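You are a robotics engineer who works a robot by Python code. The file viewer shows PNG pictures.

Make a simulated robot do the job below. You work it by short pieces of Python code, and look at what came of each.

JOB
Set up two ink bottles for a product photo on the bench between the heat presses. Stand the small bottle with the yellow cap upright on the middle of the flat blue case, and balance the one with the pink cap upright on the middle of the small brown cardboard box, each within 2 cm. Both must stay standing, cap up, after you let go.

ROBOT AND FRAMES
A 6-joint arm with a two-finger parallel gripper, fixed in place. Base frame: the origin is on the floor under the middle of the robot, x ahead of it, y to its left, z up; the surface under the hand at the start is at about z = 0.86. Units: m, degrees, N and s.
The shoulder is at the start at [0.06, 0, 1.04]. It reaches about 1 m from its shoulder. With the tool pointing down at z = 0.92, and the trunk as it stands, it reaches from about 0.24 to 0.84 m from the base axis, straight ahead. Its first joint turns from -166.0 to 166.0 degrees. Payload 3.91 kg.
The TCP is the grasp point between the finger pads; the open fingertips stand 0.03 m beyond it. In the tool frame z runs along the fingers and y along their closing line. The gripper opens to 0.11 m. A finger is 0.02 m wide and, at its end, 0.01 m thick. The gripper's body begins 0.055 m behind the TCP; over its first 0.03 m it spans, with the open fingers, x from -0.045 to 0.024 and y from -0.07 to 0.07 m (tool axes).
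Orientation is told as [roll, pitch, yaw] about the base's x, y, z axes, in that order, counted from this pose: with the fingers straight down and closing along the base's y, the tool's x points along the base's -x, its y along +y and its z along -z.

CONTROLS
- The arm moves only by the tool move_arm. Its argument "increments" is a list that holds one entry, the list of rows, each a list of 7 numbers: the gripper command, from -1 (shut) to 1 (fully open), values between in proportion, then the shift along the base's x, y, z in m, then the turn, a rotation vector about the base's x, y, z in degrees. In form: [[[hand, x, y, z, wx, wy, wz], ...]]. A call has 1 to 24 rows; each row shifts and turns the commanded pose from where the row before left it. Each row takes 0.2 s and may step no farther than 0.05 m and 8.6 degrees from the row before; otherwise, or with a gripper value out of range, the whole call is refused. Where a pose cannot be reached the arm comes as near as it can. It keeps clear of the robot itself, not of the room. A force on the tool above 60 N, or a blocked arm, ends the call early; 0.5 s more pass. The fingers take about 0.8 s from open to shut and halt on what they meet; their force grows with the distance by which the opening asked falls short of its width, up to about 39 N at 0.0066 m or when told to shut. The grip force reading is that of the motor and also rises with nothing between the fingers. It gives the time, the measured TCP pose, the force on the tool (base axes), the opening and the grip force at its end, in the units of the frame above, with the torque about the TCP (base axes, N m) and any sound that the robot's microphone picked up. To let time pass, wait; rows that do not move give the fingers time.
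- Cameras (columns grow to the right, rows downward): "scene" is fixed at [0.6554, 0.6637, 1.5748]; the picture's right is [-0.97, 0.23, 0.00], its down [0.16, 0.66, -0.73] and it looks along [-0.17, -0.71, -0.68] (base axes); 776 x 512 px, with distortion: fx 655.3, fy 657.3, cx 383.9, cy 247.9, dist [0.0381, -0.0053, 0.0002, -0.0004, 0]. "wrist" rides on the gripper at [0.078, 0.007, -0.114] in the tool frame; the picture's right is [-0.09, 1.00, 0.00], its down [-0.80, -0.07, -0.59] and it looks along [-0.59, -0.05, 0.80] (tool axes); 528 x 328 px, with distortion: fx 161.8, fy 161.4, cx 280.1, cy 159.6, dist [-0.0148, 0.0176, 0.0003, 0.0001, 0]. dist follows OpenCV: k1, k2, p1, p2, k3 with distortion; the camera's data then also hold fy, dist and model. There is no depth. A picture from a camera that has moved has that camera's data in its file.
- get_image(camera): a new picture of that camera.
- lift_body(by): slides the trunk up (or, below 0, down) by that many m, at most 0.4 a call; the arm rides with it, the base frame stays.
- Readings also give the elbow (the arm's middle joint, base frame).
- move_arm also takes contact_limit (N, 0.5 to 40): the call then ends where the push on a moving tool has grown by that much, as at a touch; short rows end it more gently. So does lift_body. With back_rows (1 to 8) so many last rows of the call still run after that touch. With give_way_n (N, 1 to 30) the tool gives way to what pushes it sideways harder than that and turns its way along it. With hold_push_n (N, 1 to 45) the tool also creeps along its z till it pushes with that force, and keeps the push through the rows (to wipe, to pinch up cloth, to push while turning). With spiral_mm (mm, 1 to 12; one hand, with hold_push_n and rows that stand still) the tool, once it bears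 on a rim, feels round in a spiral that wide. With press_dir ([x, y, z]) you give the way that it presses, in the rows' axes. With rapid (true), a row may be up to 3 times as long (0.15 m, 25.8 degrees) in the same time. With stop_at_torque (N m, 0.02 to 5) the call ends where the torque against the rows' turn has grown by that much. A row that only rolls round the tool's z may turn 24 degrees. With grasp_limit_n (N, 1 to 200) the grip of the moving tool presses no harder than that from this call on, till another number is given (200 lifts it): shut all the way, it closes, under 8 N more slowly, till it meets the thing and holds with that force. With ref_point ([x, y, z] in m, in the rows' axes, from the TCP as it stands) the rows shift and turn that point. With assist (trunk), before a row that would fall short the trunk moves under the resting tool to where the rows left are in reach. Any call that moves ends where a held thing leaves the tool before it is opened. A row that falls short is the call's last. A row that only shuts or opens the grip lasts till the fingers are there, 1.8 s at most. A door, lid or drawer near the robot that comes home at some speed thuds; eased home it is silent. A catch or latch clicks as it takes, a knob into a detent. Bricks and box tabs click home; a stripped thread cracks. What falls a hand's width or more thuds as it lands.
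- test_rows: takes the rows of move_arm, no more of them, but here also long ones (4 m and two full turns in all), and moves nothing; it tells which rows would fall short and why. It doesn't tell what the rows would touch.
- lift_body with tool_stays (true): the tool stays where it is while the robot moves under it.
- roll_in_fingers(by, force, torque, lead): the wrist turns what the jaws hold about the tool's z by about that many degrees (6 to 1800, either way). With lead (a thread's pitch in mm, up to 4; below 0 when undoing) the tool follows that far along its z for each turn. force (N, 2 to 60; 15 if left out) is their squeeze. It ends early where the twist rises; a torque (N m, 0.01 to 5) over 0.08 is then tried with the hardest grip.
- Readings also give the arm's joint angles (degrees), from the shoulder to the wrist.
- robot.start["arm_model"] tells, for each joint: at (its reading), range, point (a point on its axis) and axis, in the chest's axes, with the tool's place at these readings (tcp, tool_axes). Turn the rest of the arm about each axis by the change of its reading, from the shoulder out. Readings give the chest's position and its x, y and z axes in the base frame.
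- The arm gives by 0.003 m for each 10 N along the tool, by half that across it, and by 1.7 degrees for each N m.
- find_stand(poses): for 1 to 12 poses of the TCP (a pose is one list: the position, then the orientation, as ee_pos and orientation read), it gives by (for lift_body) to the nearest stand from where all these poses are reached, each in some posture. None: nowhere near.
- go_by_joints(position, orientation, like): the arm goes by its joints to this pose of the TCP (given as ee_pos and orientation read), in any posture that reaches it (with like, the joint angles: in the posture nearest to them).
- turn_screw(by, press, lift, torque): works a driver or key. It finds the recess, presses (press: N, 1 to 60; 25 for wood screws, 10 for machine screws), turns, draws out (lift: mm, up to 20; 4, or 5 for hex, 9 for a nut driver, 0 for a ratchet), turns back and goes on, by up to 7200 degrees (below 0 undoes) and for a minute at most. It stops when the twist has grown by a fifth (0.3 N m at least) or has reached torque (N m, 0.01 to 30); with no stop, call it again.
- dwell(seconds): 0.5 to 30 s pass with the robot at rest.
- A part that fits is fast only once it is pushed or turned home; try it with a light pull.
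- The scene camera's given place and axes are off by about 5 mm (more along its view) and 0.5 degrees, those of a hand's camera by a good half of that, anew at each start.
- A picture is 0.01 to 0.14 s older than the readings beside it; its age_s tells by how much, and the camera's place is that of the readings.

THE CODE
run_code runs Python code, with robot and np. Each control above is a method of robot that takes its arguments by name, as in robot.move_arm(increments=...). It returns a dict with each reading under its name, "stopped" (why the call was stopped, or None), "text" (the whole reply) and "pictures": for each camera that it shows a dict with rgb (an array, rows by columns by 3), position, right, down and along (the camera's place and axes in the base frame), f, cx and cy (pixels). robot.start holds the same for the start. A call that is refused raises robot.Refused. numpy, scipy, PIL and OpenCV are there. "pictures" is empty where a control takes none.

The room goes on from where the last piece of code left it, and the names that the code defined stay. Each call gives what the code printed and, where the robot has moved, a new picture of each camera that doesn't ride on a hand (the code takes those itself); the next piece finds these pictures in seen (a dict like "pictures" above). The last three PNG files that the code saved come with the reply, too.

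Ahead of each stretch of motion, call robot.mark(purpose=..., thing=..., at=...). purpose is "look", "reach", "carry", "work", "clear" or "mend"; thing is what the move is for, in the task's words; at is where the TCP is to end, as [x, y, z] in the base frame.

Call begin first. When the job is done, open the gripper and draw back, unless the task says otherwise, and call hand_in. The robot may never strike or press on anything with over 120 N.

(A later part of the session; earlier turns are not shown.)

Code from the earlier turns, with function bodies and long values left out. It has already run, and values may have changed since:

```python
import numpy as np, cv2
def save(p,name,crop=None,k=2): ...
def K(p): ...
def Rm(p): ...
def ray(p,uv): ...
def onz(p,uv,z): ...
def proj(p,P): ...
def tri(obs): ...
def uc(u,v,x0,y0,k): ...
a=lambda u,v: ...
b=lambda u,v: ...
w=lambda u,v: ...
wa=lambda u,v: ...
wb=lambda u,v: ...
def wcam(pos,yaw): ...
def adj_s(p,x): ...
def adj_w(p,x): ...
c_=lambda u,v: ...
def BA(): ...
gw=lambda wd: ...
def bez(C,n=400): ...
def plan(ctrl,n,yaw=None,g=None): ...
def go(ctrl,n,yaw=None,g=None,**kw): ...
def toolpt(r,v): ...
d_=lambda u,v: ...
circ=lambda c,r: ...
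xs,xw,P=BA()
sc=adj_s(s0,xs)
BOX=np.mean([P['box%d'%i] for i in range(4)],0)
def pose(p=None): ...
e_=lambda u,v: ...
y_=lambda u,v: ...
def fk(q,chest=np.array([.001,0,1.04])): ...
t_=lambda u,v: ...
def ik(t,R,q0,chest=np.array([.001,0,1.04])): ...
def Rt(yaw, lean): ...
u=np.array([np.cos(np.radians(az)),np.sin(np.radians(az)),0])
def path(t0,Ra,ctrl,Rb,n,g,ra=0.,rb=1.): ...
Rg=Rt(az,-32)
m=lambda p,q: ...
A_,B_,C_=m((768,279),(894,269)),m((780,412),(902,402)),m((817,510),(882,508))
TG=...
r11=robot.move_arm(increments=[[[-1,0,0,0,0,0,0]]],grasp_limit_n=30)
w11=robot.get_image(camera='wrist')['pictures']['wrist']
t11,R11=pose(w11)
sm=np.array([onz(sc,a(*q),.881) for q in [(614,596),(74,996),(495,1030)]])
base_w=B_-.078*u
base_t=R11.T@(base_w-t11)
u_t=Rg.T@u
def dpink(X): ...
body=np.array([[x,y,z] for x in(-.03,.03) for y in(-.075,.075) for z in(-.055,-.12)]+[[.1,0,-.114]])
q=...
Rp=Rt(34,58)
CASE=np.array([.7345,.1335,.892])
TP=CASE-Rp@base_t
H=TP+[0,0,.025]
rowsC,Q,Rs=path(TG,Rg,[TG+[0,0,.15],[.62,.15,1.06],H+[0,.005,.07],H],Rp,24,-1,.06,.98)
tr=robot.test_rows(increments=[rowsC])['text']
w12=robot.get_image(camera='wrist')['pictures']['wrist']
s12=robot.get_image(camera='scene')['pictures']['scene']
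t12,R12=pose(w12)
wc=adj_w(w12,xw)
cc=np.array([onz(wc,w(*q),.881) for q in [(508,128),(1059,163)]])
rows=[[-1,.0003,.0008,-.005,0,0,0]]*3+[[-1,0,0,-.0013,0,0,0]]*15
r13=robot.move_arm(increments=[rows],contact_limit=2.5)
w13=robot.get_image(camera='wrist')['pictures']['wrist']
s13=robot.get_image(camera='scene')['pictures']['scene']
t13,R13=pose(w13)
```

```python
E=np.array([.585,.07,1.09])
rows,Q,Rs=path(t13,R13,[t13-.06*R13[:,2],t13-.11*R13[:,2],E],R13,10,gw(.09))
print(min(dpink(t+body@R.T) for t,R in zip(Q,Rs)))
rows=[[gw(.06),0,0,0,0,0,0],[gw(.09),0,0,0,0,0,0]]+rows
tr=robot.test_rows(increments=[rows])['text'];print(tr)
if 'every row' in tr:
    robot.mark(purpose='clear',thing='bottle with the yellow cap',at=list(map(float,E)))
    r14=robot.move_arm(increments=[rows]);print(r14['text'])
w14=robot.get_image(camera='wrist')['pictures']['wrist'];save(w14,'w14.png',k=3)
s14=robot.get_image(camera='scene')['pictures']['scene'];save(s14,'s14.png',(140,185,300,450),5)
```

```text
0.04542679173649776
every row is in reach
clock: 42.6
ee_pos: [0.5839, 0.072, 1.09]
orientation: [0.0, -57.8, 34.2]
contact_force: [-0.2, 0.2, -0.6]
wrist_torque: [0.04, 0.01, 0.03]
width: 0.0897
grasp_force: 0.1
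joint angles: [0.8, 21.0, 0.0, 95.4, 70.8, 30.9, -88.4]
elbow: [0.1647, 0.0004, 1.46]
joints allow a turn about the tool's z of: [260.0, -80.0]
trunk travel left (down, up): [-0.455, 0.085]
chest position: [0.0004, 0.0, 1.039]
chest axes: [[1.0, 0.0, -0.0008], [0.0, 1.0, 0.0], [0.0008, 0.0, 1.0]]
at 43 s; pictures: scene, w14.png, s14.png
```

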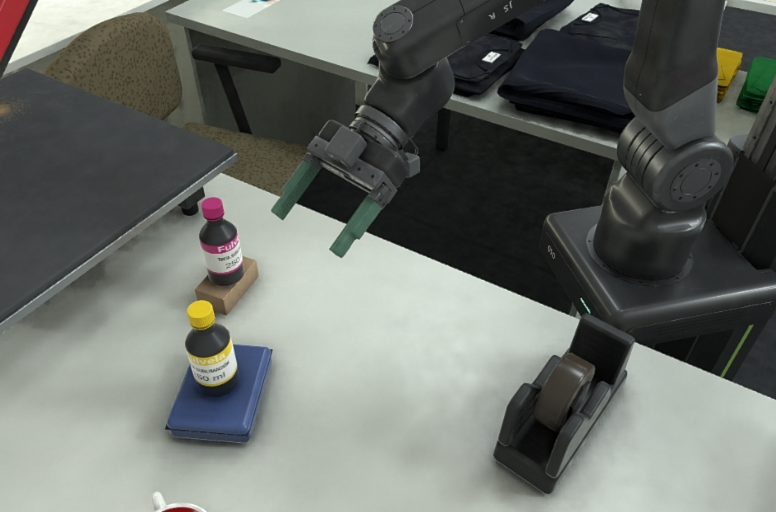

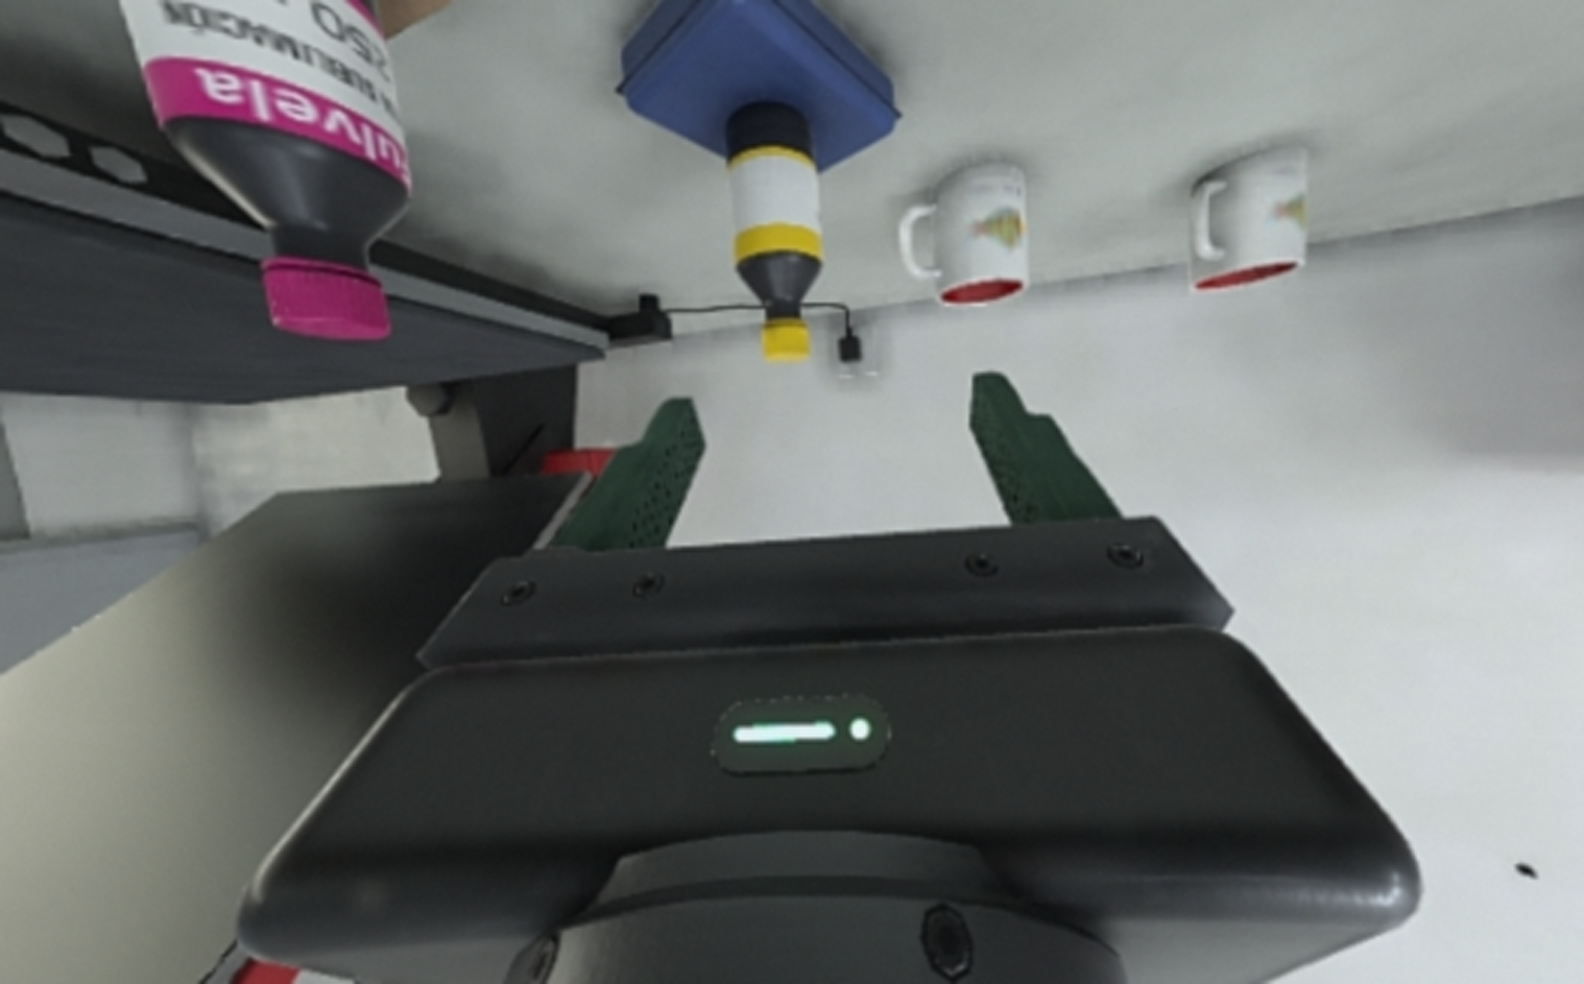

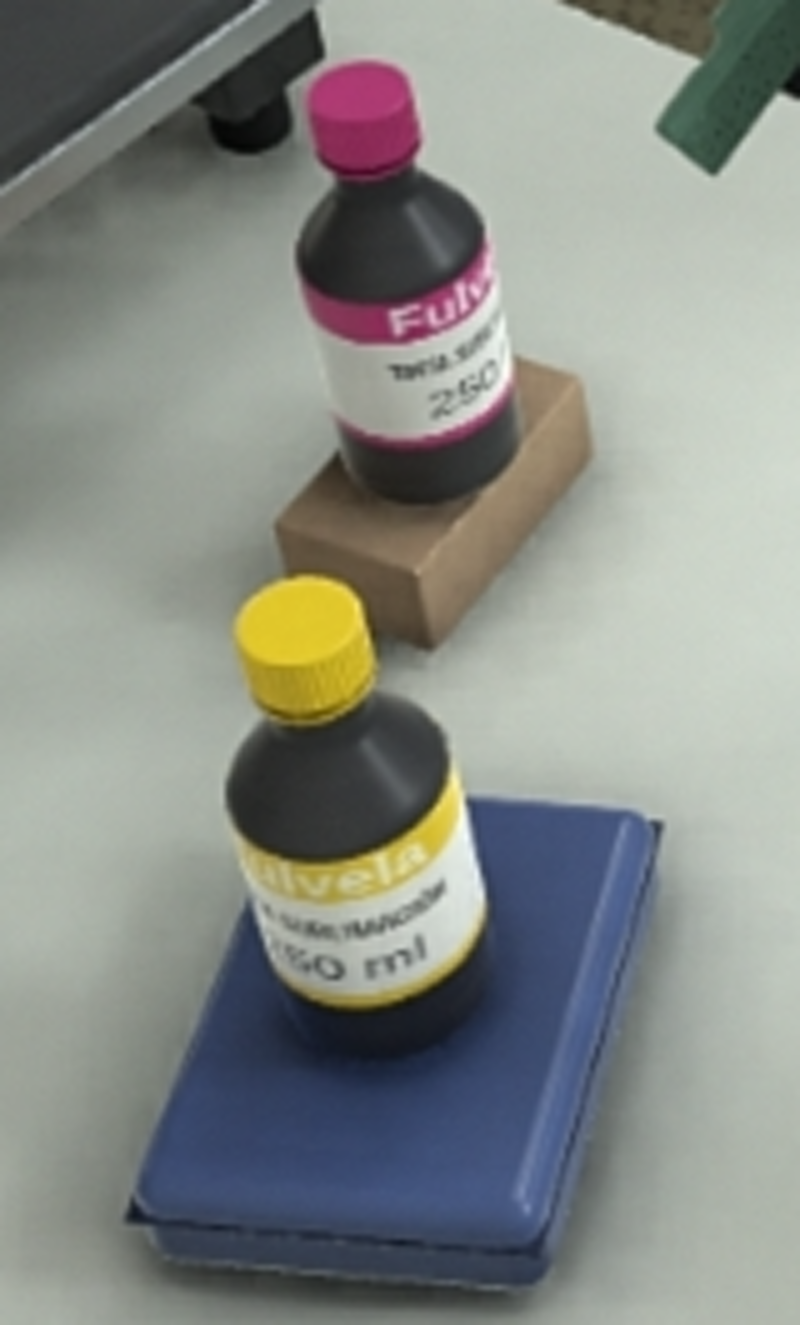

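```python
f_=lambda u,v:uc(u,v,140,185,5);wc=adj_w(w14,xw)
Y=tri([(sc,f_(301,620)),(wc,w(787,355))]);Pk=tri([(sc,f_(360,94)),(wc,w(331,328))])
print(Y,np.linalg.norm((Y[0]-CASE)[:2]));print(Pk,np.linalg.norm((Pk[0]-BOX)[:2]))
```

```text
(array([0.735 , 0.1337, 1.0288]), [0.0004237237915666014, 0.00042372379156652086]) 0.0005223180413718404
(array([ 0.7137, -0.0578,  1.0292]), [0.0007888504194653183, 0.000788850419465437]) 0.003385536152997484
at 43 s; pictures: none, as the robot has not moved
```

Request:
hand_in()

```text
Handed in.
```

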